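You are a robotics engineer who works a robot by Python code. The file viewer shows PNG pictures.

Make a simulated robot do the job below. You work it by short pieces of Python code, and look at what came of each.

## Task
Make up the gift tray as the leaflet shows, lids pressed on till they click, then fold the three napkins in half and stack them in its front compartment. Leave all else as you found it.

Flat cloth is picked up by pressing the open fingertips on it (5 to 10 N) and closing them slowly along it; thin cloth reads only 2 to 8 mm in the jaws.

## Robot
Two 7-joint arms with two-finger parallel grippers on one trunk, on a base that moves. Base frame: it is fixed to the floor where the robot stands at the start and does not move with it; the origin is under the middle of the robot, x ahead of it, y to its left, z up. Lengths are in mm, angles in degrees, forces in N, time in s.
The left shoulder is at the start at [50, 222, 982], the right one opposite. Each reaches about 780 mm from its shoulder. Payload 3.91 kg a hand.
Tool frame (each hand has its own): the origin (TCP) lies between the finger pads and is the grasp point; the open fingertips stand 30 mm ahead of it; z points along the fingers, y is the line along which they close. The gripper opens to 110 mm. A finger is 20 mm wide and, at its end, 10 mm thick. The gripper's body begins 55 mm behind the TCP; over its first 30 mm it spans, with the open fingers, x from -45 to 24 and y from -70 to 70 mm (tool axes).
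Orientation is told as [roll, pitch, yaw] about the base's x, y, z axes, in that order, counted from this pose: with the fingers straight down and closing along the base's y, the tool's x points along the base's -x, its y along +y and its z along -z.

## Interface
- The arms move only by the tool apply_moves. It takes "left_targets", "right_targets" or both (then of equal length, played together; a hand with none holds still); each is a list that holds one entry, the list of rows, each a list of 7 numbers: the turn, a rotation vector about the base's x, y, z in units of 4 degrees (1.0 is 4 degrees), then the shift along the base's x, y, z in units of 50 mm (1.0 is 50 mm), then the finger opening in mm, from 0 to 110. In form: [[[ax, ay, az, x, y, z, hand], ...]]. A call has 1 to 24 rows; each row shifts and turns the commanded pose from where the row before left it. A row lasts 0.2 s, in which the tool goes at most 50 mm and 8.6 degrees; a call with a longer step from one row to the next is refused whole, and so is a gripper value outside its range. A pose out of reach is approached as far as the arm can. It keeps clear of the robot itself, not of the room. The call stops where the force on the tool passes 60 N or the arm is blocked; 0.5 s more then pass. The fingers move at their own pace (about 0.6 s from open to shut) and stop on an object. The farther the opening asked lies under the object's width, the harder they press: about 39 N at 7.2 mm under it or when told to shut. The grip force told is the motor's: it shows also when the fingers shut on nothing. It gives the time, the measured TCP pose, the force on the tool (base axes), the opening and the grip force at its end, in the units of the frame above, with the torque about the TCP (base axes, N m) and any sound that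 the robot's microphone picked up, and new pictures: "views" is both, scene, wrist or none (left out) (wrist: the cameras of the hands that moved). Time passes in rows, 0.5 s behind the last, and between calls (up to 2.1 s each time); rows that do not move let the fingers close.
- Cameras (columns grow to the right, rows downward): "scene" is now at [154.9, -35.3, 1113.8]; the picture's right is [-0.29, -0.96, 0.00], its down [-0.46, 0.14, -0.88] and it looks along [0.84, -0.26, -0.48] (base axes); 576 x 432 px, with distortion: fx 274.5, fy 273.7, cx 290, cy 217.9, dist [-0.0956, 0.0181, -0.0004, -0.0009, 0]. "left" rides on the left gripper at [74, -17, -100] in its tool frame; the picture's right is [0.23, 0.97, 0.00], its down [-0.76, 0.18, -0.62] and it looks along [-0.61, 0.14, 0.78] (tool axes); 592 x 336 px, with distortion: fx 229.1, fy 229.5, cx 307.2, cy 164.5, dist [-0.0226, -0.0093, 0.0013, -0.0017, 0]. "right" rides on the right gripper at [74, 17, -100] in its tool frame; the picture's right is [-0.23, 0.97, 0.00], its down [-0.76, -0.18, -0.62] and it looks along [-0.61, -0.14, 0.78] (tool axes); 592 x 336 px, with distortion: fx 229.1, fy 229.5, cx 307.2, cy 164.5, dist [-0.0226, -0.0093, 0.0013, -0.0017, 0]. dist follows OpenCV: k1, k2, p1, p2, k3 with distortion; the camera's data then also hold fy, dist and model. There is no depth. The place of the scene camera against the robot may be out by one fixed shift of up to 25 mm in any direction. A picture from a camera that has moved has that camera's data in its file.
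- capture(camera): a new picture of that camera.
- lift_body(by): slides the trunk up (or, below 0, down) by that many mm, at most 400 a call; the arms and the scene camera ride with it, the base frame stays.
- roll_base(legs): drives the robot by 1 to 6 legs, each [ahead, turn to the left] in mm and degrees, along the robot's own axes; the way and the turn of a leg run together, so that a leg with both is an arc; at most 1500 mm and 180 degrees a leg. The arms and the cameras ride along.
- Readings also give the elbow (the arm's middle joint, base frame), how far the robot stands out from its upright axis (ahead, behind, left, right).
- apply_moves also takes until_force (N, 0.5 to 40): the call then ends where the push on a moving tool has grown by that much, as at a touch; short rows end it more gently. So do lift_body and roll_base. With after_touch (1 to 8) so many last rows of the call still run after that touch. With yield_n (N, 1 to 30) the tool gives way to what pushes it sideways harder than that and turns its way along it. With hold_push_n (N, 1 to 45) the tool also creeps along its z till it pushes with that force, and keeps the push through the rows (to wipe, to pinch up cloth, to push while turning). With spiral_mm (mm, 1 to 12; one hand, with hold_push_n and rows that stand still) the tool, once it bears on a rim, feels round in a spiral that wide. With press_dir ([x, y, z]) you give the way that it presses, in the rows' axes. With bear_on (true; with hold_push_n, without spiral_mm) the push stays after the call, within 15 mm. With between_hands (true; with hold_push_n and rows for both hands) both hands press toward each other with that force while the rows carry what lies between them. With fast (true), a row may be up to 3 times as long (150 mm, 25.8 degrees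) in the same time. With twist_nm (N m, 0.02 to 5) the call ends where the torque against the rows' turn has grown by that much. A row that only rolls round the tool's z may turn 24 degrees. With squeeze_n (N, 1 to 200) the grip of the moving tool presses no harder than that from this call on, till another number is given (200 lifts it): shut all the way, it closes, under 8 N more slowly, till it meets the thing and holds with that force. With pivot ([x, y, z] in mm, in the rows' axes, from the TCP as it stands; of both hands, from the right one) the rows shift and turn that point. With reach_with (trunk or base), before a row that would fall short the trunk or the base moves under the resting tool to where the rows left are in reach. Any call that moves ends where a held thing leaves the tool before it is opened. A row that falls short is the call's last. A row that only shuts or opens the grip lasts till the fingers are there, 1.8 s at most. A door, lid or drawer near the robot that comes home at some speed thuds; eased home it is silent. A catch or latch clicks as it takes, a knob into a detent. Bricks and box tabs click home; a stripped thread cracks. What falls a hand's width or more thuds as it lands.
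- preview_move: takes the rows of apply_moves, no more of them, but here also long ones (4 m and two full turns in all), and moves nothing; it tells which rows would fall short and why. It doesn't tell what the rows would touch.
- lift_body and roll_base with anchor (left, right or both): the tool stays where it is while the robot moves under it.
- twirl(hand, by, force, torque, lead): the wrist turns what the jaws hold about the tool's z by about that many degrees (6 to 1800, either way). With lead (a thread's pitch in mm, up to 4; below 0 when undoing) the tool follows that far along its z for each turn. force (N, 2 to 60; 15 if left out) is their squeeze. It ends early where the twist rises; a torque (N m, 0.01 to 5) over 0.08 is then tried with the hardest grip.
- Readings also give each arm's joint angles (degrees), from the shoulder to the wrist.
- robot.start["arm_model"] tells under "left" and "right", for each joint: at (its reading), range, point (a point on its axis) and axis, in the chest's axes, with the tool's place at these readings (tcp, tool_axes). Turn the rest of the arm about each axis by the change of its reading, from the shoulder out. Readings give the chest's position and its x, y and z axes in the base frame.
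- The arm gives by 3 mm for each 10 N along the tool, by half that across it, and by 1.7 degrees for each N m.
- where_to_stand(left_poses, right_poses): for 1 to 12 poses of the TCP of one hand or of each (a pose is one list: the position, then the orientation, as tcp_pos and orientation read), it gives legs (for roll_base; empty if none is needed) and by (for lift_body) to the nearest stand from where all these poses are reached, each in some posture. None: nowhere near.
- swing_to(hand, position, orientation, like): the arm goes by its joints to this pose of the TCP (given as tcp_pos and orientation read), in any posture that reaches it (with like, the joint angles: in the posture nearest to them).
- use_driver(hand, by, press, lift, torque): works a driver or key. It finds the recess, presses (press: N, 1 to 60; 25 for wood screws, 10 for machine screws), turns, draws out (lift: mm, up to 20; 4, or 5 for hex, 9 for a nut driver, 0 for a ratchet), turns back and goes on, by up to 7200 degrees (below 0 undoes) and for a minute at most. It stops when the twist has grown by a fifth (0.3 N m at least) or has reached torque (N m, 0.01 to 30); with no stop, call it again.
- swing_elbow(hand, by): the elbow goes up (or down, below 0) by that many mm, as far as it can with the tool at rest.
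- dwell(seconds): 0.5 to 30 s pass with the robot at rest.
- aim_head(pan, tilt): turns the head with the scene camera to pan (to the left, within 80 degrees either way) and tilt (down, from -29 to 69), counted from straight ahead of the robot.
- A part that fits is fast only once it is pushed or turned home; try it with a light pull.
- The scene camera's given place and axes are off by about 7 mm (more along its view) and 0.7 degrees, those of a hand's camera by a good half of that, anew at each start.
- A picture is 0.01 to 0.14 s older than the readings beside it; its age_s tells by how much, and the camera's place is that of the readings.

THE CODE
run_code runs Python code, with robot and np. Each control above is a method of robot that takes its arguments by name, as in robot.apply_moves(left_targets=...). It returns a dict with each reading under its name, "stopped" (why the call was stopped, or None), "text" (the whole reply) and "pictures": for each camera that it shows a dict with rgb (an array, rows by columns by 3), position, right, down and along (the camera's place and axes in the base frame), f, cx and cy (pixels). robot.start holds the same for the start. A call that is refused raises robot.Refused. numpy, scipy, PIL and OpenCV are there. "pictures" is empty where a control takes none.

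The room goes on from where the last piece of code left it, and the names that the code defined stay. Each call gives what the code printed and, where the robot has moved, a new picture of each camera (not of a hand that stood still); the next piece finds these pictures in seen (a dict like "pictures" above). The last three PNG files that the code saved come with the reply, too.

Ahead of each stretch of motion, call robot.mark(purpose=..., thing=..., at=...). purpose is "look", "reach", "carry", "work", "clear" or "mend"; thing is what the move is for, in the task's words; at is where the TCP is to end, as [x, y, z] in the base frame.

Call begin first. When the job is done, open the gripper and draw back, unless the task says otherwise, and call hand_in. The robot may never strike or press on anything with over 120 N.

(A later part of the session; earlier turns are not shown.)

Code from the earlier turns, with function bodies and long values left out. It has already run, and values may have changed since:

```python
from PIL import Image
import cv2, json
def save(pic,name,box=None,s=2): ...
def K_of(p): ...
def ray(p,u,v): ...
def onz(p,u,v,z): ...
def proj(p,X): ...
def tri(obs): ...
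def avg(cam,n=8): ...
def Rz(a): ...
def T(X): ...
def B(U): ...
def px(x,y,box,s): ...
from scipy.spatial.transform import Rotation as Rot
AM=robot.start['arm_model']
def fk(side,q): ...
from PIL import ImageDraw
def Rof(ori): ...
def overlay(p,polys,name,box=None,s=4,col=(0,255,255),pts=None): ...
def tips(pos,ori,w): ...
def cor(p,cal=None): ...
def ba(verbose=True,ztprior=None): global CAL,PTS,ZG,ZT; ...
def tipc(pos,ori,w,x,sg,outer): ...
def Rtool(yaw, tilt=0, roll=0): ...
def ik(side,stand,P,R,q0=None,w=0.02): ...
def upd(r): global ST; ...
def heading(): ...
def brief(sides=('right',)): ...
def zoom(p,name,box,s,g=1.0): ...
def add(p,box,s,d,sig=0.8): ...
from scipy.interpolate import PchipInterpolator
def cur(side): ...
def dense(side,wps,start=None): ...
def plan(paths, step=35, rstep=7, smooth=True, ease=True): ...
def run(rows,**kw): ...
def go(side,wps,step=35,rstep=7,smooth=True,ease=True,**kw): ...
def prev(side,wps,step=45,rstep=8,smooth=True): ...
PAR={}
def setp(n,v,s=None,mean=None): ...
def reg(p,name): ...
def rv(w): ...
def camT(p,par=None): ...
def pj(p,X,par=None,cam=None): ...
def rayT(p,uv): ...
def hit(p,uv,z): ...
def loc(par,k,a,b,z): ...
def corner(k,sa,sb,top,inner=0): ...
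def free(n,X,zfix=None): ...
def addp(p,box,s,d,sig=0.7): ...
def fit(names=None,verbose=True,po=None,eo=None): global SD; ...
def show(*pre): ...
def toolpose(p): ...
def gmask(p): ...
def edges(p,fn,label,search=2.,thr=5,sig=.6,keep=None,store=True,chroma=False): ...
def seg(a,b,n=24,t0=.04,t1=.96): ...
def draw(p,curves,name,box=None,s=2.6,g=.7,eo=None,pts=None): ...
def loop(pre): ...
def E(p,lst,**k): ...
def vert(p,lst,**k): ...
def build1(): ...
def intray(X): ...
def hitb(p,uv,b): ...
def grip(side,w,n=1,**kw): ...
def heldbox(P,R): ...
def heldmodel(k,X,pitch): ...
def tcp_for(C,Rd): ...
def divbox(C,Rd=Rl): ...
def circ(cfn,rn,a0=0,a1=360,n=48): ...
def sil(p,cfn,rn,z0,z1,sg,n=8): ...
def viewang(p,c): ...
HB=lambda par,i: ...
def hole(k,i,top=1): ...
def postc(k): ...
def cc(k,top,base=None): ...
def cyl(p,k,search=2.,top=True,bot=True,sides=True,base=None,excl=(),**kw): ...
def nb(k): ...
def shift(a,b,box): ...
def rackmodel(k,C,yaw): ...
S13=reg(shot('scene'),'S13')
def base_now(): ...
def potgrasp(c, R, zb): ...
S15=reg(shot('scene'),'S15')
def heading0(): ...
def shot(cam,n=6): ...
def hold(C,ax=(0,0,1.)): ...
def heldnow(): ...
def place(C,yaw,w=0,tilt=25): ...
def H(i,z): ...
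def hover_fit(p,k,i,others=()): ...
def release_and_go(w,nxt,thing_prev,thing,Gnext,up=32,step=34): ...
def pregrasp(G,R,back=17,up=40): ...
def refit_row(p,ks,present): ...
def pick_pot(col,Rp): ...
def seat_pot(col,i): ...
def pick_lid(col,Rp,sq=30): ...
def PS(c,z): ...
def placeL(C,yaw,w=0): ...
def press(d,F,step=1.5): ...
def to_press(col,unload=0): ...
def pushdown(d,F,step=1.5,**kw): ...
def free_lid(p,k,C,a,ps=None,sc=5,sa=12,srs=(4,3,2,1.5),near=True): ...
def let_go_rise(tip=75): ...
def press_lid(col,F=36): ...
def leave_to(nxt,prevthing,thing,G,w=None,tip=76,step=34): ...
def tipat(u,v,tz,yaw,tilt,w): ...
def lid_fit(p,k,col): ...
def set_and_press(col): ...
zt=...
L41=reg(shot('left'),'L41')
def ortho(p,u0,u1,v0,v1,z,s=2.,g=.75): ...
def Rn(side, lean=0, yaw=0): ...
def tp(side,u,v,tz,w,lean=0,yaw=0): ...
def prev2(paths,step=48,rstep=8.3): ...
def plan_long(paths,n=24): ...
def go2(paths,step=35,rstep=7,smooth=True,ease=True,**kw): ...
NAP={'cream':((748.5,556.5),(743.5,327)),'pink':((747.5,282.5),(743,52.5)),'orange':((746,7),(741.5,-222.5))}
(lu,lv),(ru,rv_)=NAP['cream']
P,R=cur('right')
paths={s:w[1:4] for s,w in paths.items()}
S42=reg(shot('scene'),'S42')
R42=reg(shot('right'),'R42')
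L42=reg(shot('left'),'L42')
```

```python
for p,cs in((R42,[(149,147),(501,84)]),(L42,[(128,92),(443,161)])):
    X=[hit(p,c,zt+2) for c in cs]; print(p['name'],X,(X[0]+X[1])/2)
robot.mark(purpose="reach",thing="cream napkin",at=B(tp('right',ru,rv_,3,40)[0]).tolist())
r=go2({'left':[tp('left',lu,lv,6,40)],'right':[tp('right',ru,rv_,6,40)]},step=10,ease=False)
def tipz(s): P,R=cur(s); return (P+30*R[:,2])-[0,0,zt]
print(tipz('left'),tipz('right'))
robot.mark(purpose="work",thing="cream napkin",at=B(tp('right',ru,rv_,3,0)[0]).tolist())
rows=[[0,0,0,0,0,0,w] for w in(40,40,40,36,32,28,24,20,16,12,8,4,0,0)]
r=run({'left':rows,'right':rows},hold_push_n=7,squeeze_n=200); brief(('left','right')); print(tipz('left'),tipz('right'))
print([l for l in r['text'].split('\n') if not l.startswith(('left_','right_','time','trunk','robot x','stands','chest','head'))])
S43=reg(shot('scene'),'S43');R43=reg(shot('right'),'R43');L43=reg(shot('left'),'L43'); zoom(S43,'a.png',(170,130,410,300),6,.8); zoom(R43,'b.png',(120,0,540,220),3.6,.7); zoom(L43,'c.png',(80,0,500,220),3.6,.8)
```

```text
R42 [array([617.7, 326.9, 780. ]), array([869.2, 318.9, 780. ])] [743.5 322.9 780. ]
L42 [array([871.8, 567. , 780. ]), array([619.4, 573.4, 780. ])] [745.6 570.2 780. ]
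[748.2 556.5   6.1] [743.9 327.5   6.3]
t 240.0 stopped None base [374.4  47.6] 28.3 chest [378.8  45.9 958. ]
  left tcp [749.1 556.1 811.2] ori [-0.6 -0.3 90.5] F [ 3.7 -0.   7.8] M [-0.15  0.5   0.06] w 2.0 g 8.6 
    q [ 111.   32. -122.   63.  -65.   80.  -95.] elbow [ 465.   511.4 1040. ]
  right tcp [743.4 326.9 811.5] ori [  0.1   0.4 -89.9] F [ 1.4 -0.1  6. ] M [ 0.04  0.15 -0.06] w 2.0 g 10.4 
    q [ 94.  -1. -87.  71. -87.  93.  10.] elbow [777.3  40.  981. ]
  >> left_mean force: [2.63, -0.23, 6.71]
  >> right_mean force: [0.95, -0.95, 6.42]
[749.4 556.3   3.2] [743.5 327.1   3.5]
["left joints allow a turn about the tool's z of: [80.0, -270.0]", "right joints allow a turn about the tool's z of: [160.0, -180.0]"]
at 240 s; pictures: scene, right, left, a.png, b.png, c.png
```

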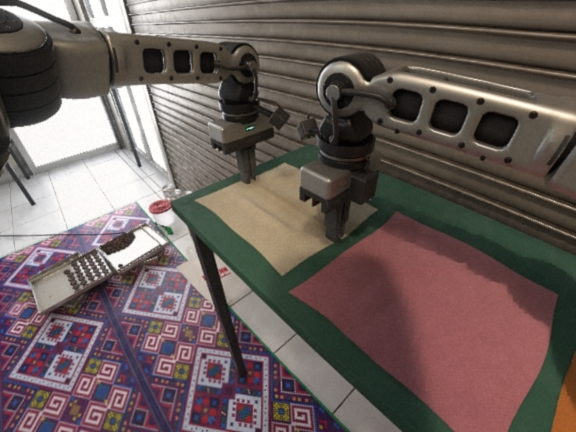

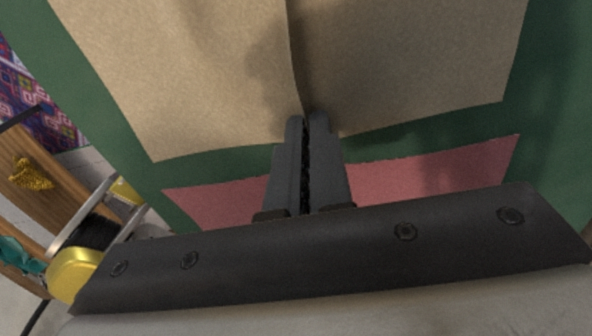

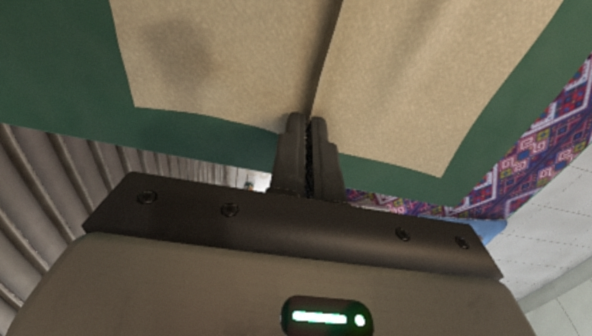

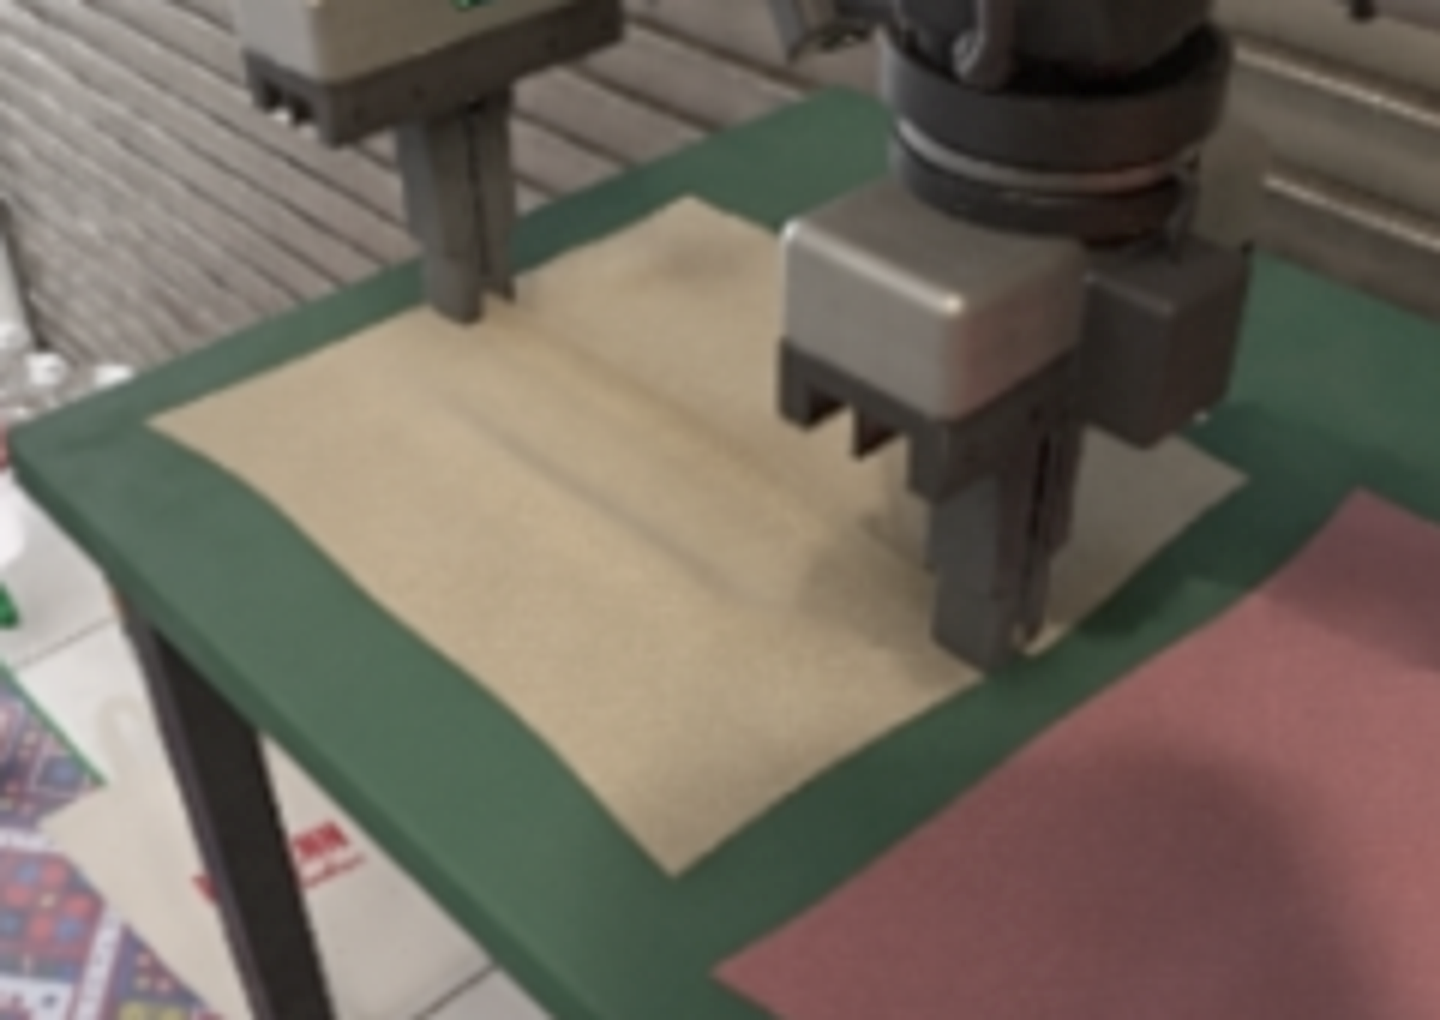

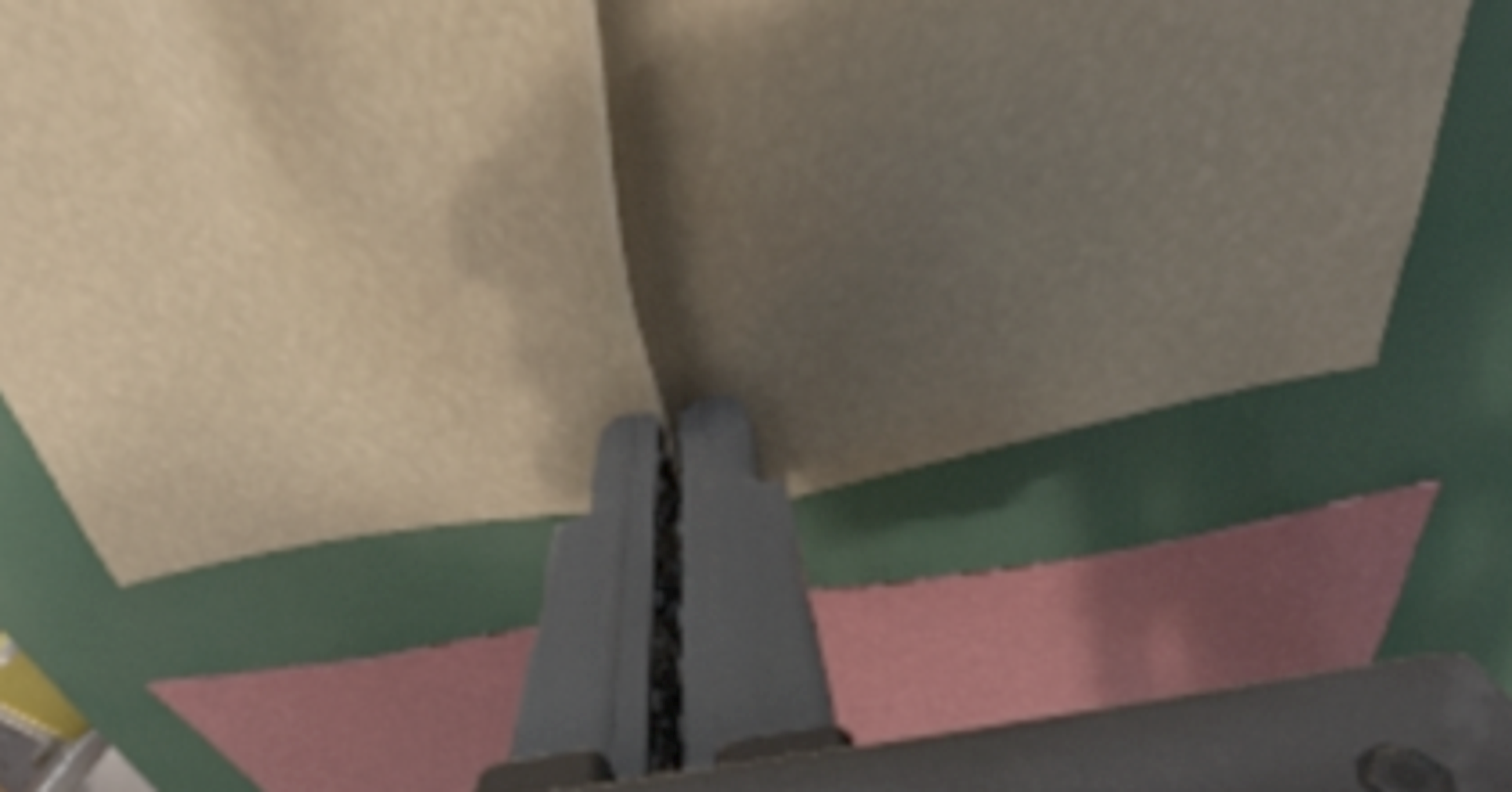

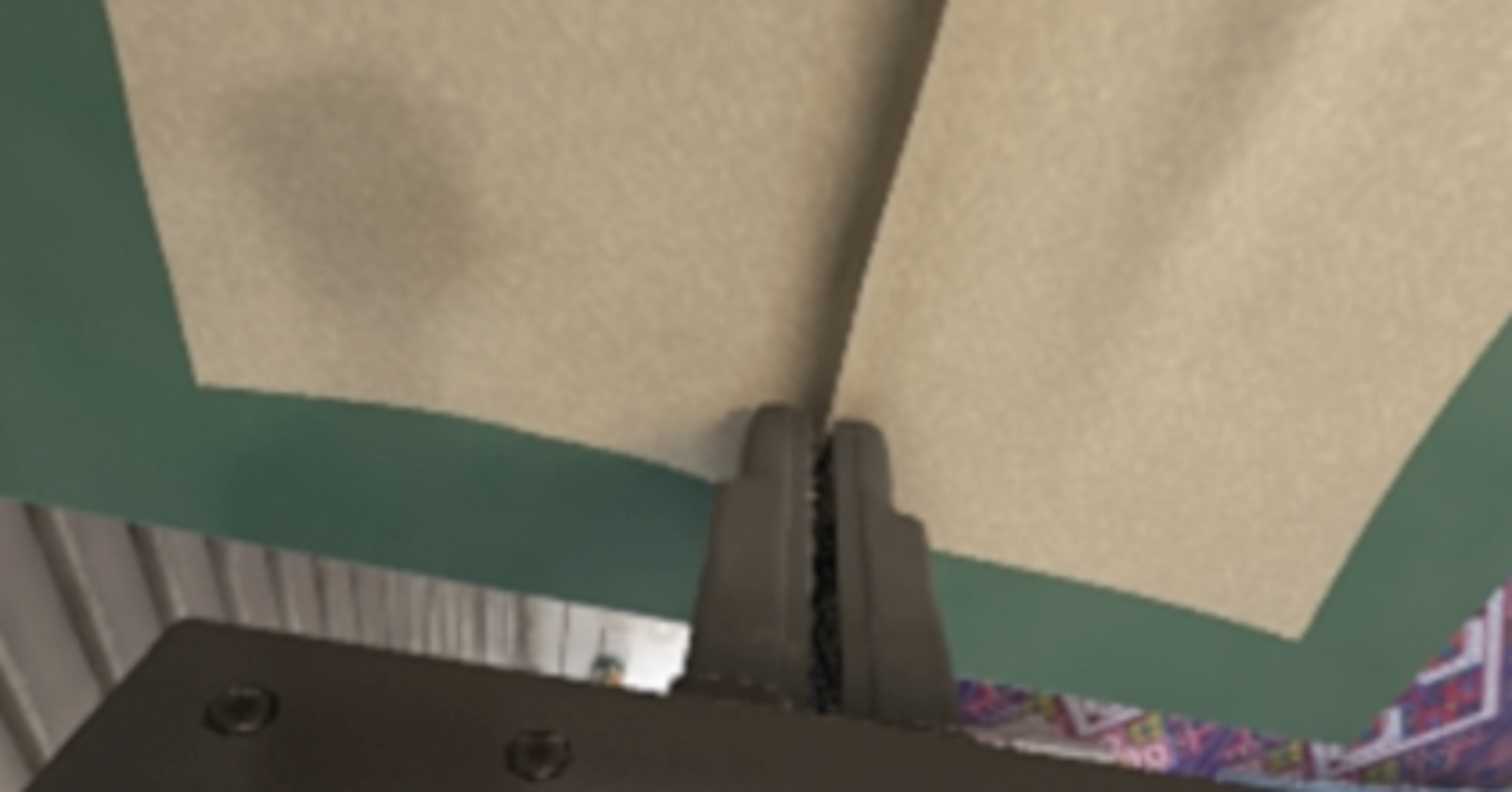

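```python
def pair(u,v,tz,lean=0,yaw=0,w=0,sep=None):
    h=(SEP if sep is None else sep)/2; d=np.array([-np.sin(np.radians(yaw)),np.cos(np.radians(yaw))])*h
    return {'left':tp('left',u+d[0],v+d[1],tz,w,lean,yaw),'right':tp('right',u-d[0],v-d[1],tz,w,lean,yaw)}
def ppath(lst): return {s:[p[s] for p in lst] for s in('left','right')}
SEP=np.linalg.norm((tipz('left')-tipz('right'))[:2]); cu,cv_=((tipz('left')+tipz('right'))/2)[:2]; print(SEP,cu,cv_)
robot.mark(purpose="work",thing="cream napkin",at=B(pair(cu,cv_,140)['right'][0]).tolist())
paths=ppath([pair(cu,cv_,60,0,-1.2),pair(cu-2,cv_-8,140,4,0)])
print(prev2(paths))
r=go2(paths,step=16); brief(('left','right'))
S44=reg(shot('scene'),'S44');R44=reg(shot('right'),'R44');L44=reg(shot('left'),'L44'); zoom(S44,'a.png',(150,40,430,300),4.5,.8)
```

```text
229.28810312269917 746.4535203125104 441.67984150230086
every row is in reach
t 242.5 stopped None base [374.3  47.6] 28.3 chest [379.2  46.7 958.8]
  left tcp [741.6 548.7 944.1] ori [-3.6  0.3 89.8] F [ 0.5  0.6 -1.1] M [-0.19  0.29 -0.18] w 2.0 g 8.9 
    q [ 122.   32. -117.   58.  -62.   94.  -97.] elbow [ 448.9  499.1 1090. ]
  right tcp [742.4 319.3 944.9] ori [  3.8  -0.1 -90. ] F [ 1.2 -0.8  0. ] M [0.11 0.2  0.01] w 2.0 g 10.8 
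    q [110.  -4. -84.  64. -78. 104.   8.] elbow [ 753.9   41.  1063. ]
at 243 s; pictures: scene, right, left, a.png
```

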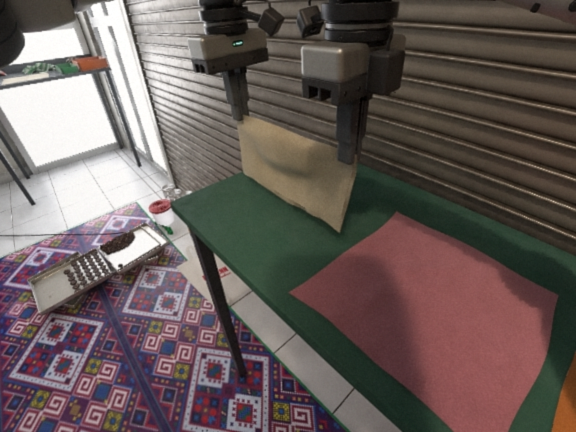

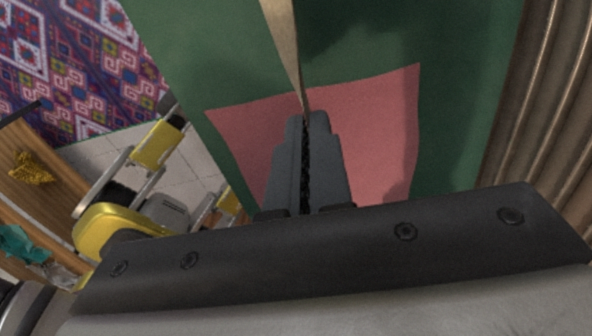

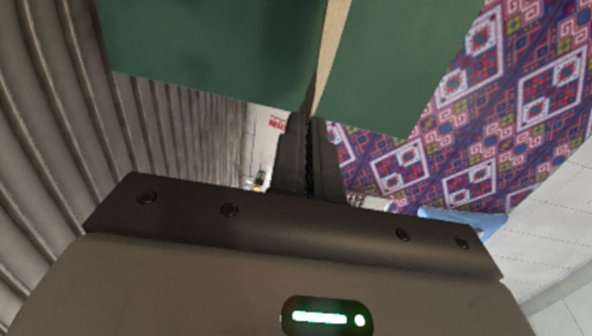

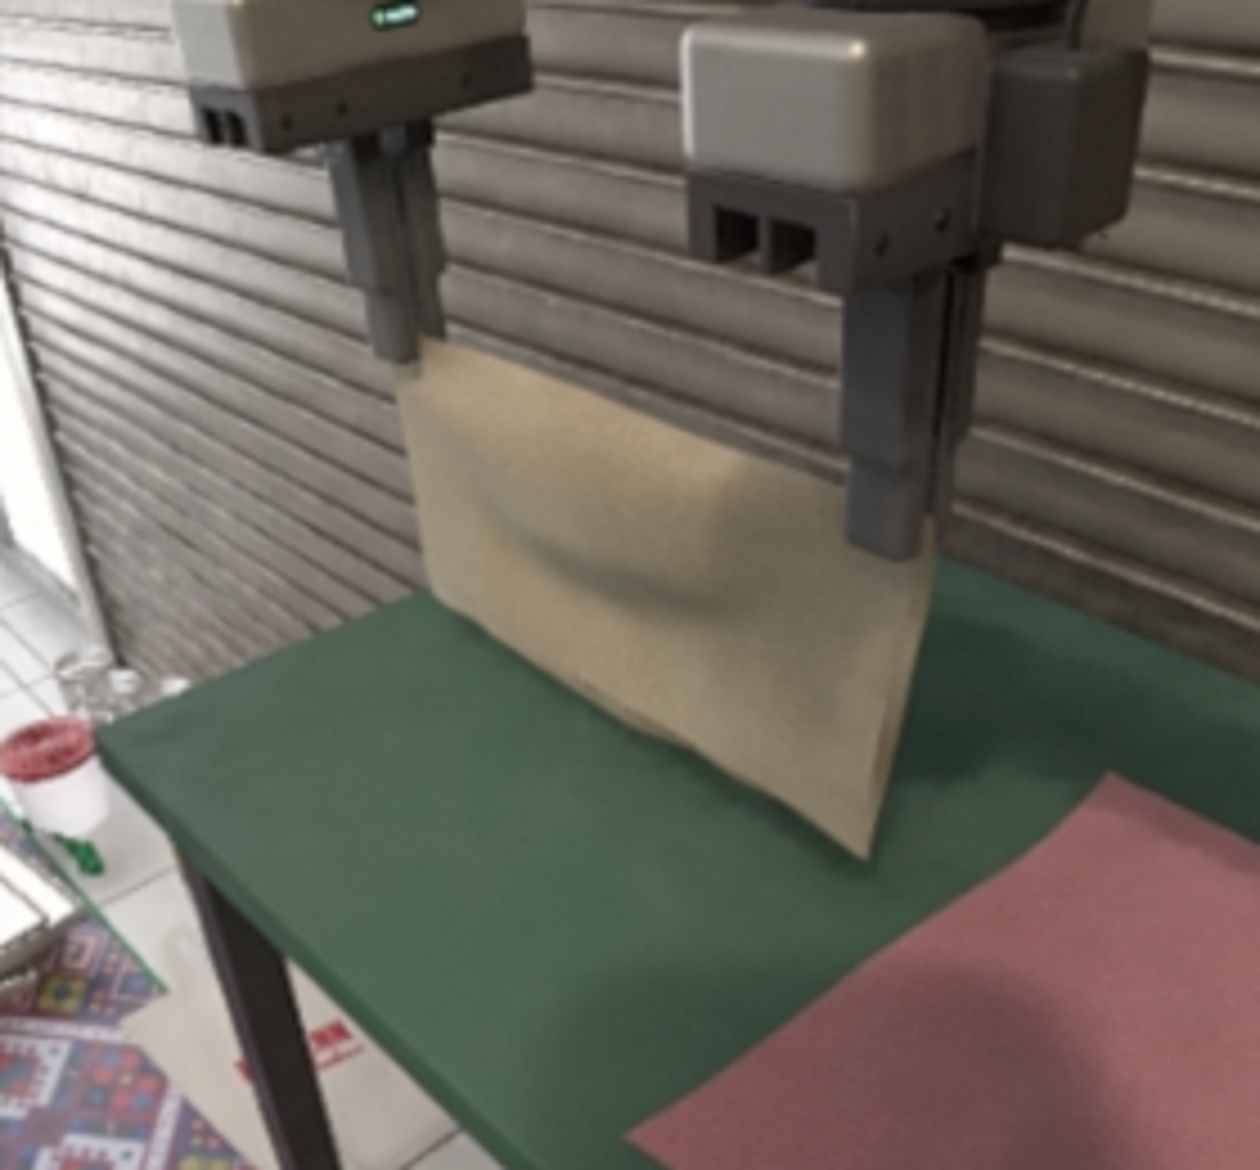

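```python
def shelf_gap():
    lo=np.array([758,-607,1119]);hi=np.array([995,-101,1500]);out={}
    for s in('left','right'):
        P,R=cur(s); W=P-190*R[:,2]; El=T(ST[s+'_elbow'])
        pts=[(El,68),(W,36)]+[(El+(W-El)*t,45) for t in(.25,.5,.75)]+[(P+R@np.array([x,y,z]),3) for x in(-45,24) for y in(-62,62) for z in(-55,-112)]+[(P-140*R[:,2],42)]
        out[s]=round(min(np.linalg.norm(np.maximum(0,np.maximum(lo-X,X-hi)))-r_ for X,r_ in pts))
    return out
robot.mark(purpose="carry",thing="cream napkin",at=B(pair(650,-406,40,30)['right'][0]).tolist())
paths=ppath([pair(700,380,145,22,18)])
t=prev2(paths); print(t)
if t=='every row is in reach':
    r=go2(paths,step=22,rstep=5); brief(('left','right')); print(shelf_gap())
    u,v,h,z=base_now()
    for n,X in(('elbow',T(ST['right_elbow'])),('rtcp',cur('right')[0]),('ltcp',cur('left')[0])):
        rel=Rz(-np.radians(h))@(X-[u,v,0]); c=np.array([u,v,0])-150*np.array([np.cos(np.radians(h)),np.sin(np.radians(h)),0]); hh=h; o=[]
        for k in range(5):
            o.append((Rz(np.radians(hh))@rel+c).round()); c=c+20*np.array([np.cos(np.radians(hh-5.4)),np.sin(np.radians(hh-5.4)),0]); hh-=10.75
        print(n,o)
```

```text
every row is in reach
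t 244.7 stopped None base [374.4  47.6] 28.3 chest [379.3  46.6 952.3]
  left tcp [654.4 485.6 950.3] ori [-21.8  -0.3 107.9] F [0.2 1.  1.6] M [-0.28  0.2  -0.01] w 2.0 g 8.7 
    q [ 140.   56. -118.  108.  -74.   79.  -54.] elbow [ 311.4  533.7 1082.1]
  right tcp [724.7 267.4 950.7] ori [ 21.8   0.1 -72.3] F [ 1.2 -0.1  0. ] M [0.04 0.23 0.06] w 2.0 g 10.6 
    q [118.   8. -87.  94. -83.  98.   6.] elbow [ 769.5  -19.  1094. ]
{'left': 549, 'right': 18}
elbow [array([ 638.,  -91., 1094.]), array([ 637., -154., 1094.]), array([ 624., -217., 1094.]), array([ 600., -276., 1094.]), array([ 566., -330., 1094.])]
rtcp [array([593., 196., 951.]), array([646., 135., 951.]), array([688.,  66., 951.]), array([715., -10., 951.]), array([728., -90., 951.])]
ltcp [array([523., 414., 950.]), array([618., 363., 950.]), array([702., 295., 950.]), array([772., 212., 950.]), array([826., 118., 950.])]
at 245 s; pictures: scene, right, left
```

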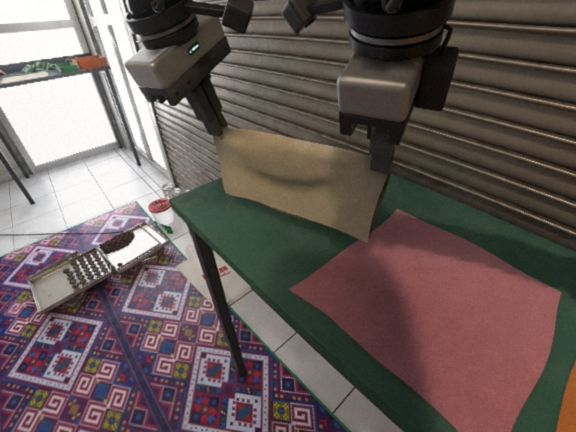

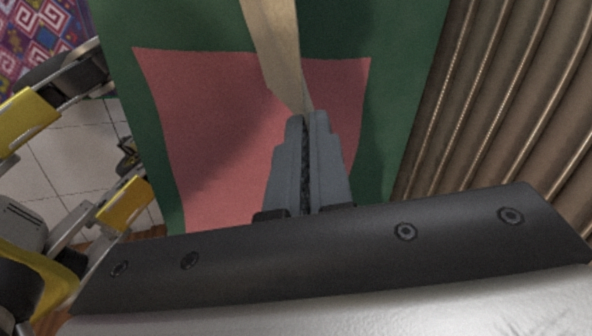

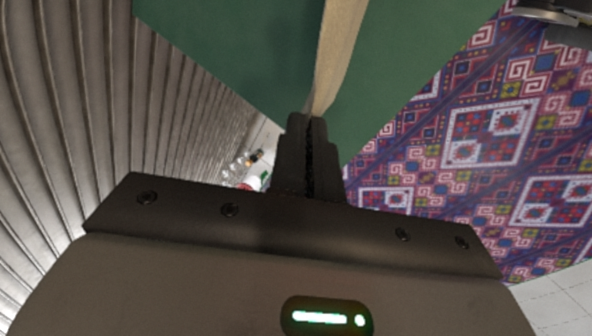

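```python
print(brief(['left','right']))
print(base_now())
```

```text
t 244.7 stopped None base [374.4  47.6] 28.3 chest [379.3  46.6 952.3]
  left tcp [654.4 485.6 950.3] ori [-21.8  -0.3 107.9] F [0.2 1.  1.6] M [-0.28  0.2  -0.01] w 2.0 g 8.7 
    q [ 140.   56. -118.  108.  -74.   79.  -54.] elbow [ 311.4  533.7 1082.1]
  right tcp [724.7 267.4 950.7] ori [ 21.8   0.1 -72.3] F [ 1.2 -0.1  0. ] M [0.04 0.23 0.06] w 2.0 g 10.6 
    q [118.   8. -87.  94. -83.  98.   6.] elbow [ 769.5  -19.  1094. ]
None
(np.float64(379.3007645125646), np.float64(46.60279004720647), np.float64(28.533520167261813), np.float64(952.3))
at 245 s; pictures: none, as the robot has not moved
```

```python
p=shot('scene'); zoom(p,'s.png',(0,0,576,432),1.8,.8)
print(shelf_gap(), SEP, NAP)
```

```text
{'left': 549, 'right': 18} 229.28810312269917 {'cream': ((748.5, 556.5), (743.5, 327)), 'pink': ((747.5, 282.5), (743, 52.5)), 'orange': ((746, 7), (741.5, -222.5))}
at 245 s; pictures: s.png
```

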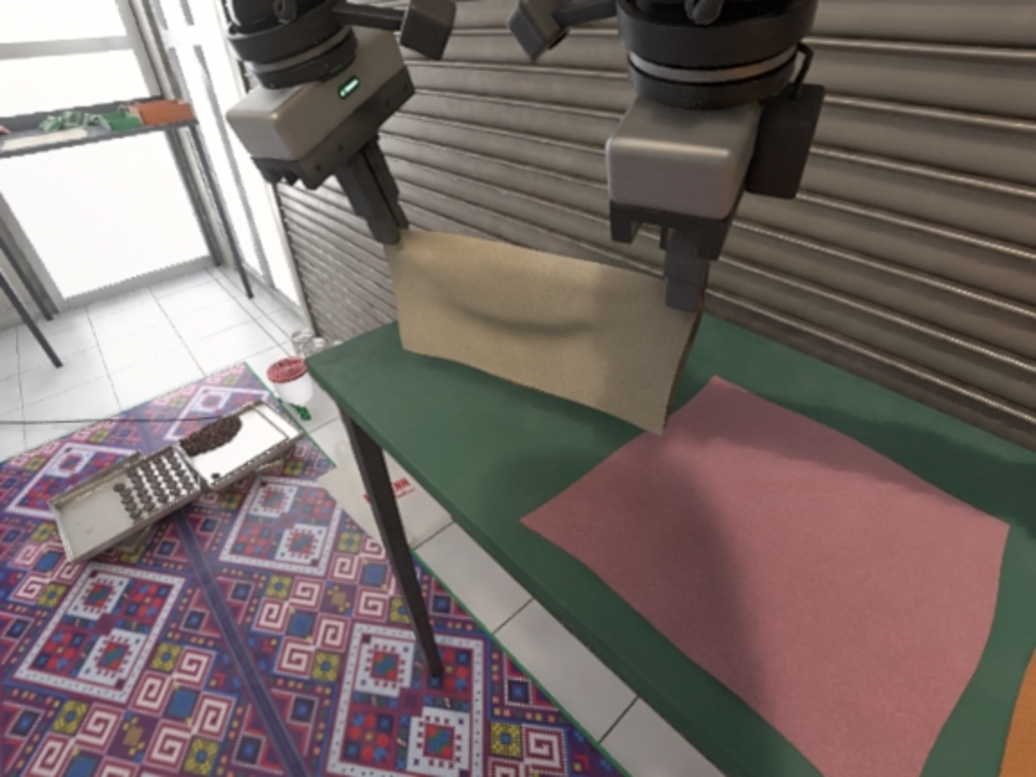

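```python
robot.mark(purpose='carry',thing='cream napkin',at=B([700,-520,zt+170]).tolist())
r=upd(robot.roll_base(legs=[[-150,0],[80,-43]]))
brief(['left','right']); print(base_now(), shelf_gap(), tipz('left'), tipz('right'))
```

```text
t 248.9 stopped None base [322.7 -16.7] -13.9 chest [323.3 -15.7 952.3]
  left tcp [822.7 120.7 949.8] ori [-22.2   0.   65.2] F [ 2.1  1.7 -1.2] M [-0.36  0.41 -0.16] w 2.0 g 8.3 
    q [ 140.   57. -118.  108.  -74.   79.  -54.] elbow [ 603.3  390.1 1081. ]
  right tcp [726.6 -87.7 950.3] ori [  21.9   -0.2 -114.9] F [ 0.1 -1.4  0.7] M [ 0.36 -0.07  0.08] w 2.0 g 10.5 
    q [118.   8. -87.  94. -83.  98.   6.] elbow [ 566.  -327.5 1094. ]
(np.float64(323.2856315588924), np.float64(-15.671963105113845), np.float64(-14.152108464789212), np.float64(952.3)) {'left': 195, 'right': 48} [833. 116. 144.] [736.8 -92.5 144.4]
at 249 s; pictures: scene, right, left
```

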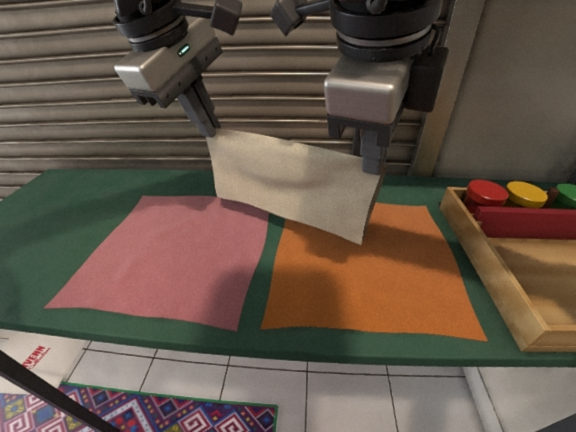

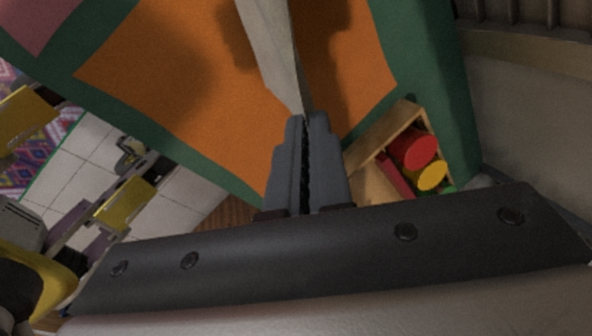

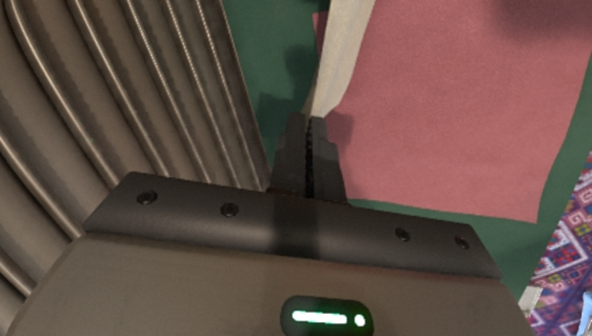

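```python
def chk(lst,stand=None):
    stand=stand or base_now()
    q={s:np.array(ST[s+'_joint angles'],float) for s in('left','right')}
    for i,pp in enumerate(lst):
        o=[]
        for s in('left','right'):
            P,R,w=pp[s]; q[s],e,el=ik(s,stand,P,R,q[s]); W=P-190*R[:,2]
            o.append(f"{s[0]} e{e:.0f} q{np.round(q[s]).astype(int)} el{np.round(el).astype(int)} W{np.round(W).astype(int)}")
        print(i,' | '.join(o))
L=[pair(750,-80,160,25,-16),pair(730,-230,178,28,-6),pair(750,-406,180,32,0),pair(775,-406,140,32,0),pair(740,-406,100,32,0),pair(690,-406,60,30,0),pair(648,-406,40,25,0)]
chk(L)
print(prev2(ppath(L)))
print(AM['left']['range'])
```

```text
0 l e0 q[ 143   42 -114  115  -73   77  -26] el[ 614  334 1132] W[ 692   56 1137] | r e0 q[118  29 -84 109 -85  97  -7] el[ 516 -424 1082] W[ 629 -165 1137]
1 l e0 q[ 143   11 -109   98  -68   77   -3] el[ 614  181 1184] W[ 639 -105 1150] | r e0 q[116  56 -82 110 -86  93 -43] el[ 419 -511 1036] W[ 615 -333 1150]
2 l e11 q[121 -21 -90  54 -92  94  -3] el[ 620   10 1093] W[ 633 -291 1145] | r e0 q[112  66 -82  84 -87  86 -84] el[ 380 -530 1007] W[ 633 -521 1145]
3 l e8 q[114 -21 -90  53 -99  93  -4] el[ 635    6 1063] W[ 658 -291 1105] | r e0 q[107  64 -84  83 -88  80 -84] el[ 391 -529  997] W[ 658 -521 1105]
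4 l e5 q[ 110  -21  -90   62 -102   95    5] el[ 642    4 1045] W[ 623 -291 1065] | r e0 q[104  73 -86  94 -89  75 -82] el[ 348 -539  979] W[ 623 -521 1065]
5 l e9 q[ 106  -21  -90   72 -103   96   15] el[ 648    2 1027] W[ 580 -291 1029] | r e0 q[101  83 -88 105 -89  73 -82] el[ 299 -541  964] W[ 580 -521 1029]
6 l e13 q[105 -21 -90  77 -98  94  21] el[ 649    2 1024] W[ 555 -291 1017] | r e0 q[101  88 -88 109 -89  77 -82] el[ 273 -538  958] W[ 555 -521 1017]
left hand would fall short: row 12 (row 12: joint 2 at its end (1 is at the shoulder); short by 10.0 mm and 1.0 degrees; no clear posture reaches the last pose from here; it does with the tool turned by [-12.0, -7.0, -4.0] degrees about the base axes; with reach_with the robot looks for a place from which the rows are in reach)
[[-66.0, 170.0], [-23.0, 147.0], [-147.0, 147.0], [2.0, 144.0], [-164.0, 164.0], [-115.0, 115.0], [-172.0, 172.0]]
at 250 s; pictures: scene
```

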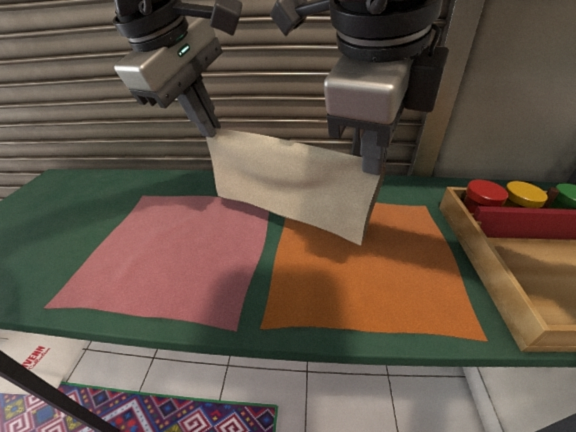

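```python
print(ST['text'][:2500])
LAY=[pair(750,-406,180,32,0),pair(775,-406,140,32,0),pair(740,-406,100,32,0),pair(690,-406,60,30,0),pair(648,-406,40,25,0)]
def worst(lst,stand,q0):
    q=dict(q0); e_=0; out={}
    for s in('left','right'):
        Q=[];E=[];EL=[]
        for pp in lst:
            P,R,w=pp[s]; q[s],e,el=ik(s,stand,P,R,q[s]); Q.append(q[s]);E.append(e);EL.append(el)
        lo,hi=np.array(AM[s]['range']).T; Q=np.array(Q)
        out[s]=(round(max(E)),np.round(np.minimum(Q-lo,hi-Q).min(0)).astype(int).tolist(),np.round(np.array(EL)[np.argmax(np.array(EL)[:,0])]).astype(int).tolist(),int(np.array(EL)[:,1].min()))
    return out
q0={'left':np.array([121,-10,-90,64,-92,94,-3.]),'right':np.array([112,66,-82,84,-87,86,-84.])}
for st in [(323,-16,-22,952),(323,-16,-30,952),(323,-16,-38,952),(323,-16,-30,1020),(323,-60,-22,952),(323,-100,-15,952),(323,-100,-25,952),(323,-100,-25,1020)]:
    print(st,worst(LAY,st,q0))
```

```text
time_s: 248.9
left_tcp_pos: [821.4, -129.4, 949.8]
left_orientation: [-22.2, 0.0, 47.9]
left_wrist_force: [2.5, 1.0, -1.2]
left_torque: [-0.22, 0.5, -0.16]
left_width: 2.0
left_grasp_force: 8.3
left_joint angles: [139.5, 57.0, -117.6, 108.2, -74.4, 79.0, -53.6]
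left_elbow: [692.0, 193.0, 1081.0]
right_tcp_pos: [667.7, -299.8, 950.3]
right_orientation: [21.9, -0.2, -132.2]
right_wrist_force: [-0.3, -1.4, 0.7]
right_torque: [0.32, -0.17, 0.08]
right_width: 2.0
right_grasp_force: 10.5
right_joint angles: [118.2, 7.8, -86.9, 93.9, -83.4, 97.7, 6.4]
right_elbow: [443.0, -481.0, 1094.0]
trunk travel left (down, up): [-194.0, 288.0]
robot x, y, heading: [303.1, -111.9, -31.2]
stands out: [490.0, 290.0, 530.0, 290.0]
chest position: [304.0, -111.1, 952.3]
chest axes: [[0.8531, -0.5218, 0.0], [0.5218, 0.8531, -0.0001], [0.0, 0.0001, 1.0]]
head pan, tilt: [17.9, 38.0]
(323, -16, -22, 952) {'left': (0, [49, 7, 50, 55, 69, 16, 147], [663, -5, 1068], -23), 'right': (0, [61, 73, 59, 40, 75, 32, 85], [387, -516, 1007], -538)}
(323, -16, -30, 952) {'left': (0, [49, 16, 48, 58, 70, 13, 140], [696, -12, 1073], -36), 'right': (0, [62, 59, 60, 48, 75, 34, 81], [386, -495, 1013], -530)}
(323, -16, -38, 952) {'left': (0, [48, 25, 47, 50, 70, 11, 134], [725, -21, 1077], -52), 'right': (0, [63, 44, 61, 48, 76, 35, 74], [389, -463, 1018], -516)}
(323, -16, -30, 1020) {'left': (0, [54, 15, 43, 56, 65, 18, 136], [707, -7, 1125], -45), 'right': (0, [69, 63, 57, 46, 71, 42, 83], [375, -505, 1051], -531)}
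(323, -60, -22, 952) {'left': (0, [48, 14, 50, 52, 70, 15, 141], [686, -10, 1078], -34), 'right': (0, [60, 73, 59, 33, 72, 32, 94], [389, -559, 1009], -582)}
(323, -100, -15, 952) {'left': (0, [47, 14, 51, 47, 70, 17, 142], [675, -8, 1081], -31), 'right': (0, [58, 64, 58, 21, 70, 29, 104], [402, -608, 1004], -625)}
(323, -100, -25, 952) {'left': (0, [47, 24, 50, 39, 71, 14, 135], [711, -17, 1085], -49), 'right': (0, [60, 67, 58, 29, 70, 33, 100], [392, -589, 1016], -619)}
(323, -100, -25, 1020) {'left': (0, [52, 22, 44, 38, 64, 19, 131], [722, -26, 1122], -62), 'right': (0, [67, 70, 54, 28, 62, 41, 103], [384, -598, 1055], -620)}
at 250 s; pictures: none, as the robot has not moved
```

```python
def nap_poses(n):
    (ul,vl),(ur,vr)=NAP[n]
    return [{'left':tp('left',ul,vl,z,0),'right':tp('right',ur,vr,z,0)} for z in(3,26,60)]
qP={'left':np.array([120,70,-100,120,-74,79,-54.]),'right':np.array([112,0,-85,70,-87,90,0.])}
for h in(-20,-23,-26,-30):
  for zc in (952,1000):
    st=(323.3,-15.7,h,zc)
    print(st)
    print('  lay',worst(LAY,st,q0))
    print('  pink',worst(nap_poses('pink')+[pair(730,167,140,15,0)],st,qP))
    print('  orange',worst(nap_poses('orange')+[pair(730,-107,140,22,0)],st,qP))
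```

```text
(323.3, -15.7, -20, 952)
  lay {'left': (0, [49, 4, 50, 53, 69, 16, 148], [655, -4, 1066], -20), 'right': (0, [60, 69, 59, 39, 75, 31, 86], [388, -520, 1004], -539)}
  pink {'left': (0, [51, 48, 46, 19, 78, 2, 126], [546, 457, 948], 457), 'right': (15, [49, 2, 57, 58, 82, 25, 144], [589, -215, 993], -215)}
  orange {'left': (0, [36, 66, 37, 21, 89, 22, 165], [708, 291, 1039], 290), 'right': (0, [60, 43, 56, 40, 77, 17, 128], [531, -420, 989], -449)}
(323.3, -15.7, -20, 1000)
  lay {'left': (0, [53, 4, 46, 60, 66, 20, 145], [663, -7, 1093], -25), 'right': (0, [65, 68, 56, 37, 72, 37, 87], [378, -526, 1034], -539)}
  pink {'left': (0, [47, 45, 40, 14, 72, 4, 125], [532, 462, 989], 461), 'right': (14, [58, 2, 57, 61, 74, 26, 146], [592, -216, 1001], -217)}
  orange {'left': (0, [42, 67, 36, 15, 82, 25, 160], [716, 288, 1062], 287), 'right': (0, [64, 44, 52, 35, 73, 23, 129], [532, -421, 1017], -456)}
(323.3, -15.7, -23, 952)
  lay {'left': (0, [49, 8, 50, 57, 69, 16, 146], [668, -6, 1068], -24), 'right': (0, [61, 72, 60, 41, 75, 32, 85], [387, -514, 1008], -537)}
  pink {'left': (0, [56, 43, 49, 18, 77, 2, 125], [546, 454, 942], 453), 'right': (27, [44, 2, 57, 61, 82, 30, 143], [578, -229, 994], -228)}
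  orange {'left': (0, [35, 70, 37, 18, 88, 20, 163], [715, 292, 1035], 292), 'right': (0, [61, 38, 56, 43, 77, 17, 126], [524, -412, 988], -443)}
(323.3, -15.7, -23, 1000)
  lay {'left': (0, [53, 7, 45, 63, 66, 19, 143], [676, -9, 1095], -30), 'right': (0, [66, 73, 57, 40, 72, 38, 86], [378, -520, 1036], -537)}
  pink {'left': (0, [50, 40, 43, 12, 72, 2, 124], [531, 457, 980], 457), 'right': (25, [52, 2, 57, 63, 74, 31, 145], [581, -230, 1000], -230)}
  orange {'left': (0, [42, 71, 35, 13, 81, 24, 159], [723, 289, 1059], 289), 'right': (0, [64, 39, 52, 38, 73, 23, 127], [525, -413, 1016], -451)}
(323.3, -15.7, -26, 952)
  lay {'left': (0, [49, 11, 49, 61, 69, 15, 143], [680, -8, 1071], -29), 'right': (0, [61, 67, 60, 44, 75, 33, 83], [386, -506, 1010], -535)}
  pink {'left': (0, [57, 37, 51, 17, 77, 2, 124], [543, 450, 942], 450), 'right': (38, [43, 2, 57, 64, 82, 33, 143], [566, -242, 994], -241)}
  orange {'left': (0, [34, 73, 37, 16, 87, 18, 162], [722, 293, 1029], 291), 'right': (0, [61, 34, 57, 46, 77, 17, 123], [516, -403, 988], -437)}
(323.3, -15.7, -26, 1000)
  lay {'left': (0, [53, 10, 45, 60, 66, 18, 140], [688, -12, 1097], -35), 'right': (0, [66, 69, 57, 43, 72, 39, 85], [378, -513, 1038], -535)}
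  pink {'left': (0, [57, 35, 45, 12, 71, 2, 123], [530, 452, 973], 452), 'right': (37, [51, 2, 57, 66, 73, 34, 145], [569, -243, 999], -243)}
  orange {'left': (0, [41, 74, 35, 11, 80, 22, 157], [729, 290, 1055], 290), 'right': (0, [65, 35, 53, 41, 72, 23, 124], [518, -404, 1015], -445)}
(323.3, -15.7, -30, 952)
  lay {'left': (0, [49, 16, 48, 58, 70, 13, 140], [696, -12, 1073], -36), 'right': (0, [62, 60, 60, 48, 75, 34, 81], [386, -494, 1013], -530)}
  pink {'left': (0, [60, 30, 55, 16, 76, 2, 122], [538, 444, 942], 442), 'right': (53, [42, 2, 57, 67, 82, 38, 142], [550, -258, 995], -258)}
  orange {'left': (0, [33, 78, 37, 13, 86, 15, 160], [731, 295, 1019], 287), 'right': (0, [62, 28, 57, 50, 76, 17, 120], [507, -390, 987], -428)}
(323.3, -15.7, -30, 1000)
  lay {'left': (0, [53, 15, 45, 56, 66, 17, 137], [704, -6, 1113], -42), 'right': (0, [67, 62, 58, 46, 72, 39, 82], [378, -502, 1040], -531)}
  pink {'left': (0, [61, 28, 48, 11, 71, 2, 121], [526, 444, 968], 444), 'right': (52, [50, 2, 57, 68, 72, 38, 144], [553, -260, 996], -259)}
  orange {'left': (0, [40, 80, 34, 7, 79, 19, 156], [737, 292, 1047], 287), 'right': (0, [66, 29, 53, 45, 72, 22, 121], [508, -392, 1014], -436)}
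at 250 s; pictures: none, as the robot has not moved
```

```python
robot.mark(purpose='carry',thing='cream napkin',at=B([730,-520,zt+198]).tolist())
r=upd(robot.roll_base(legs=[[0,-11]]))
brief(['left','right']); print(base_now(), shelf_gap(), tipz('left'), tipz('right'))
tl,tr_=tipz('left'),tipz('right'); c=(tl+tr_)/2; yw=np.degrees(np.arctan2(-(tl-tr_)[0],(tl-tr_)[1])); print(c,yw)
L=[pair(745,-150,166,27,-22),pair(730,-280,174,31,-9),pair(745,-406,172,33,0.2)]
chk(L); print(prev2(ppath(L)))
def gap_pose(pp):
    lo=np.array([758,-607,1119]);hi=np.array([995,-101,1500]);out={}
    for s in('left','right'):
        P,R,_=pp[s]; W=P-190*R[:,2]
        pts=[(W,36)]+[(P+R@np.array([x,y,z]),3) for x in(-45,24) for y in(-62,62) for z in(-55,-112)]+[(P-140*R[:,2],42)]+[(P+R@np.array([74,0,-110]),35)]
        out[s]=round(min(np.linalg.norm(np.maximum(0,np.maximum(lo-X,X-hi)))-r_ for X,r_ in pts))
    return out
print([gap_pose(x) for x in L])
```

```text
t 251.5 stopped None base [327.  -11.7] -25.0 chest [323.5 -15.6 952.3]
  left tcp [839.7  23.4 949.6] ori [-22.2   0.   54.2] F [ 0.8 -0.7 -1. ] M [ 0.15  0.27 -0.01] w 2.0 g 8.8 
    q [ 140.   57. -118.  108.  -74.   79.  -54.] elbow [ 675.5  329.8 1081. ]
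  right tcp [ 706.1 -162.5  950.1] ori [  21.9   -0.2 -125.9] F [-0.9 -1.   1. ] M [ 0.21 -0.16  0.24] w 2.0 g 10.0 
    q [118.   8. -87.  94. -83.  98.   6.] elbow [ 502.9 -367.1 1094. ]
(np.float64(323.476583718793), np.float64(-15.612488130298287), np.float64(-25.09007944917963), np.float64(952.3)) {'left': 102, 'right': 46} [848.9  16.7 143.8] [ 715.1 -169.1  144.2]
[782.  -76.2 144. ] -35.76149341816016
0 l e0 q[ 145   44 -115  116  -75   78  -21] el[ 670  281 1132] W[ 695   -6 1140] | r e0 q[118  27 -85 106 -87  94 -14] el[ 443 -448 1082] W[ 609 -219 1140]
1 l e0 q[ 143   14 -112  101  -72   79    3] el[ 653  136 1181] W[ 636 -149 1141] | r e0 q[113  48 -83 102 -89  86 -50] el[ 365 -509 1038] W[ 600 -376 1141]
2 l e0 q[ 134  -13 -113   64  -70   86    4] el[ 617   -3 1145] W[ 625 -292 1135] | r e0 q[107  50 -81  76 -86  81 -87] el[ 362 -516 1017] W[ 626 -521 1135]
every row is in reach
[{'left': 41, 'right': 56}, {'left': 23, 'right': 60}, {'left': 39, 'right': 38}]
at 252 s; pictures: scene, right, left
```

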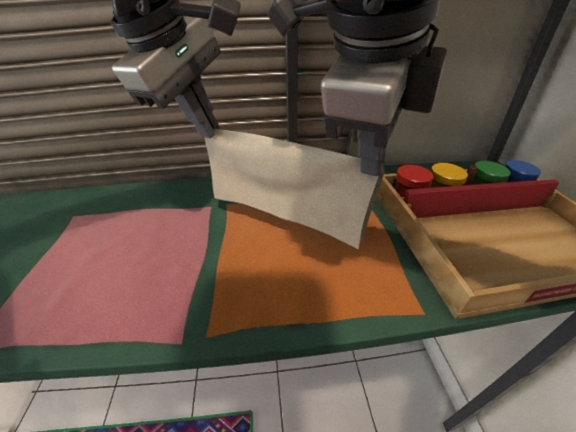

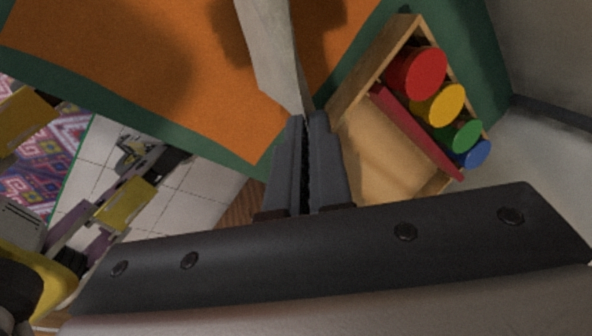

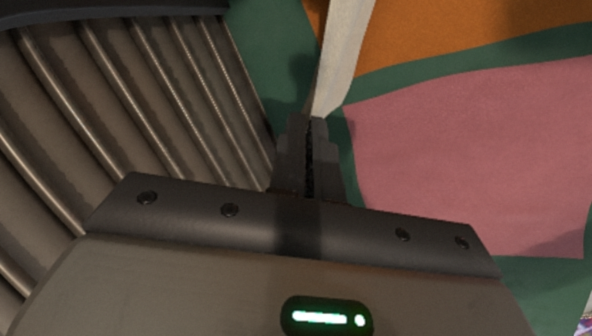

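```python
def pstate():
    tl,tr_=tipz('left'),tipz('right'); c=(tl+tr_)/2; d=tl-tr_
    yw=np.degrees(np.arctan2(-d[0],d[1])); z=cur('left')[1][:,2]+cur('right')[1][:,2]
    ln=np.degrees(np.arctan2(z[0]*np.cos(np.radians(yw))+z[1]*np.sin(np.radians(yw)),-z[2]))
    return np.array([c[0],c[1],c[2],ln,yw]),np.linalg.norm(d)
def pdense(keys,n=4,w=0):
    K=np.array([pstate()[0]]+[np.array(k,float) for k in keys]); t=np.r_[0,np.cumsum(np.linalg.norm(np.diff(K*[1,1,1,2,2],axis=0),axis=1))]
    ts=np.linspace(0,t[-1],n*len(keys)+1)[1:]
    return [pair(*k,w=w) for k in PchipInterpolator(t,K)(ts)]
L=pdense([(732,-140,166,28,-20),(708,-270,175,32,-6),(745,-406,172,33,0.2)])
print([gap_pose(x) for x in L])
rows,tr=plan(ppath(L),30,7); print(len(rows['left']),np.round(np.linalg.norm((tr['left'][0]+30*tr['left'][1].as_matrix()[:,:,2])-(tr['right'][0]+30*tr['right'][1].as_matrix()[:,:,2]),axis=1),1))
txt=robot.preview_move(left_targets=[rows['left']],right_targets=[rows['right']])['text']; print(txt)
if 'every row' in txt and min(min(gap_pose(x).values()) for x in L)>25:
    upd(robot.aim_head(pan=-22,tilt=38))
    r=run(rows,views='both'); brief(['left','right']); print(pstate(),shelf_gap())
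```

```text
[{'left': 61, 'right': 52}, {'left': 55, 'right': 61}, {'left': 51, 'right': 68}, {'left': 36, 'right': 73}, {'left': 40, 'right': 77}, {'left': 51, 'right': 79}, {'left': 52, 'right': 78}, {'left': 57, 'right': 76}, {'left': 59, 'right': 72}, {'left': 56, 'right': 63}, {'left': 49, 'right': 51}, {'left': 39, 'right': 38}]
14 [229.1 229.1 229.3 229.3 229.3 229.3 229.3 229.3 229.3 229.3 229.3 229.3 229.3 229.3 229.3]
every row is in reach
t 258.2 stopped None base [327.  -11.8] -25.0 chest [323.4 -15.7 952.8]
  left tcp [ 727.9 -292.   974.7] ori [-33.   -0.1  90.1] F [ 2.1 -1.7 -0.4] M [0.27 0.29 0.2 ] w 2.0 g 8.9 
    q [ 133.  -13. -112.   64.  -71.   87.    4.] elbow [ 619.2   -4.  1144. ]
  right tcp [ 729.1 -520.5  975.1] ori [ 32.9  -0.1 -89.9] F [-1.2  0.4  1.4] M [-0.    0.11  0.09] w 2.0 g 10.7 
    q [107.  50. -80.  76. -86.  81. -87.] elbow [ 363.  -516.4 1015. ]
(array([ 744.8, -406.2,  171.7,   32.9,    0.3]), np.float64(228.66667283703035)) {'left': 40, 'right': 38}
at 258 s; pictures: scene, right, left
```

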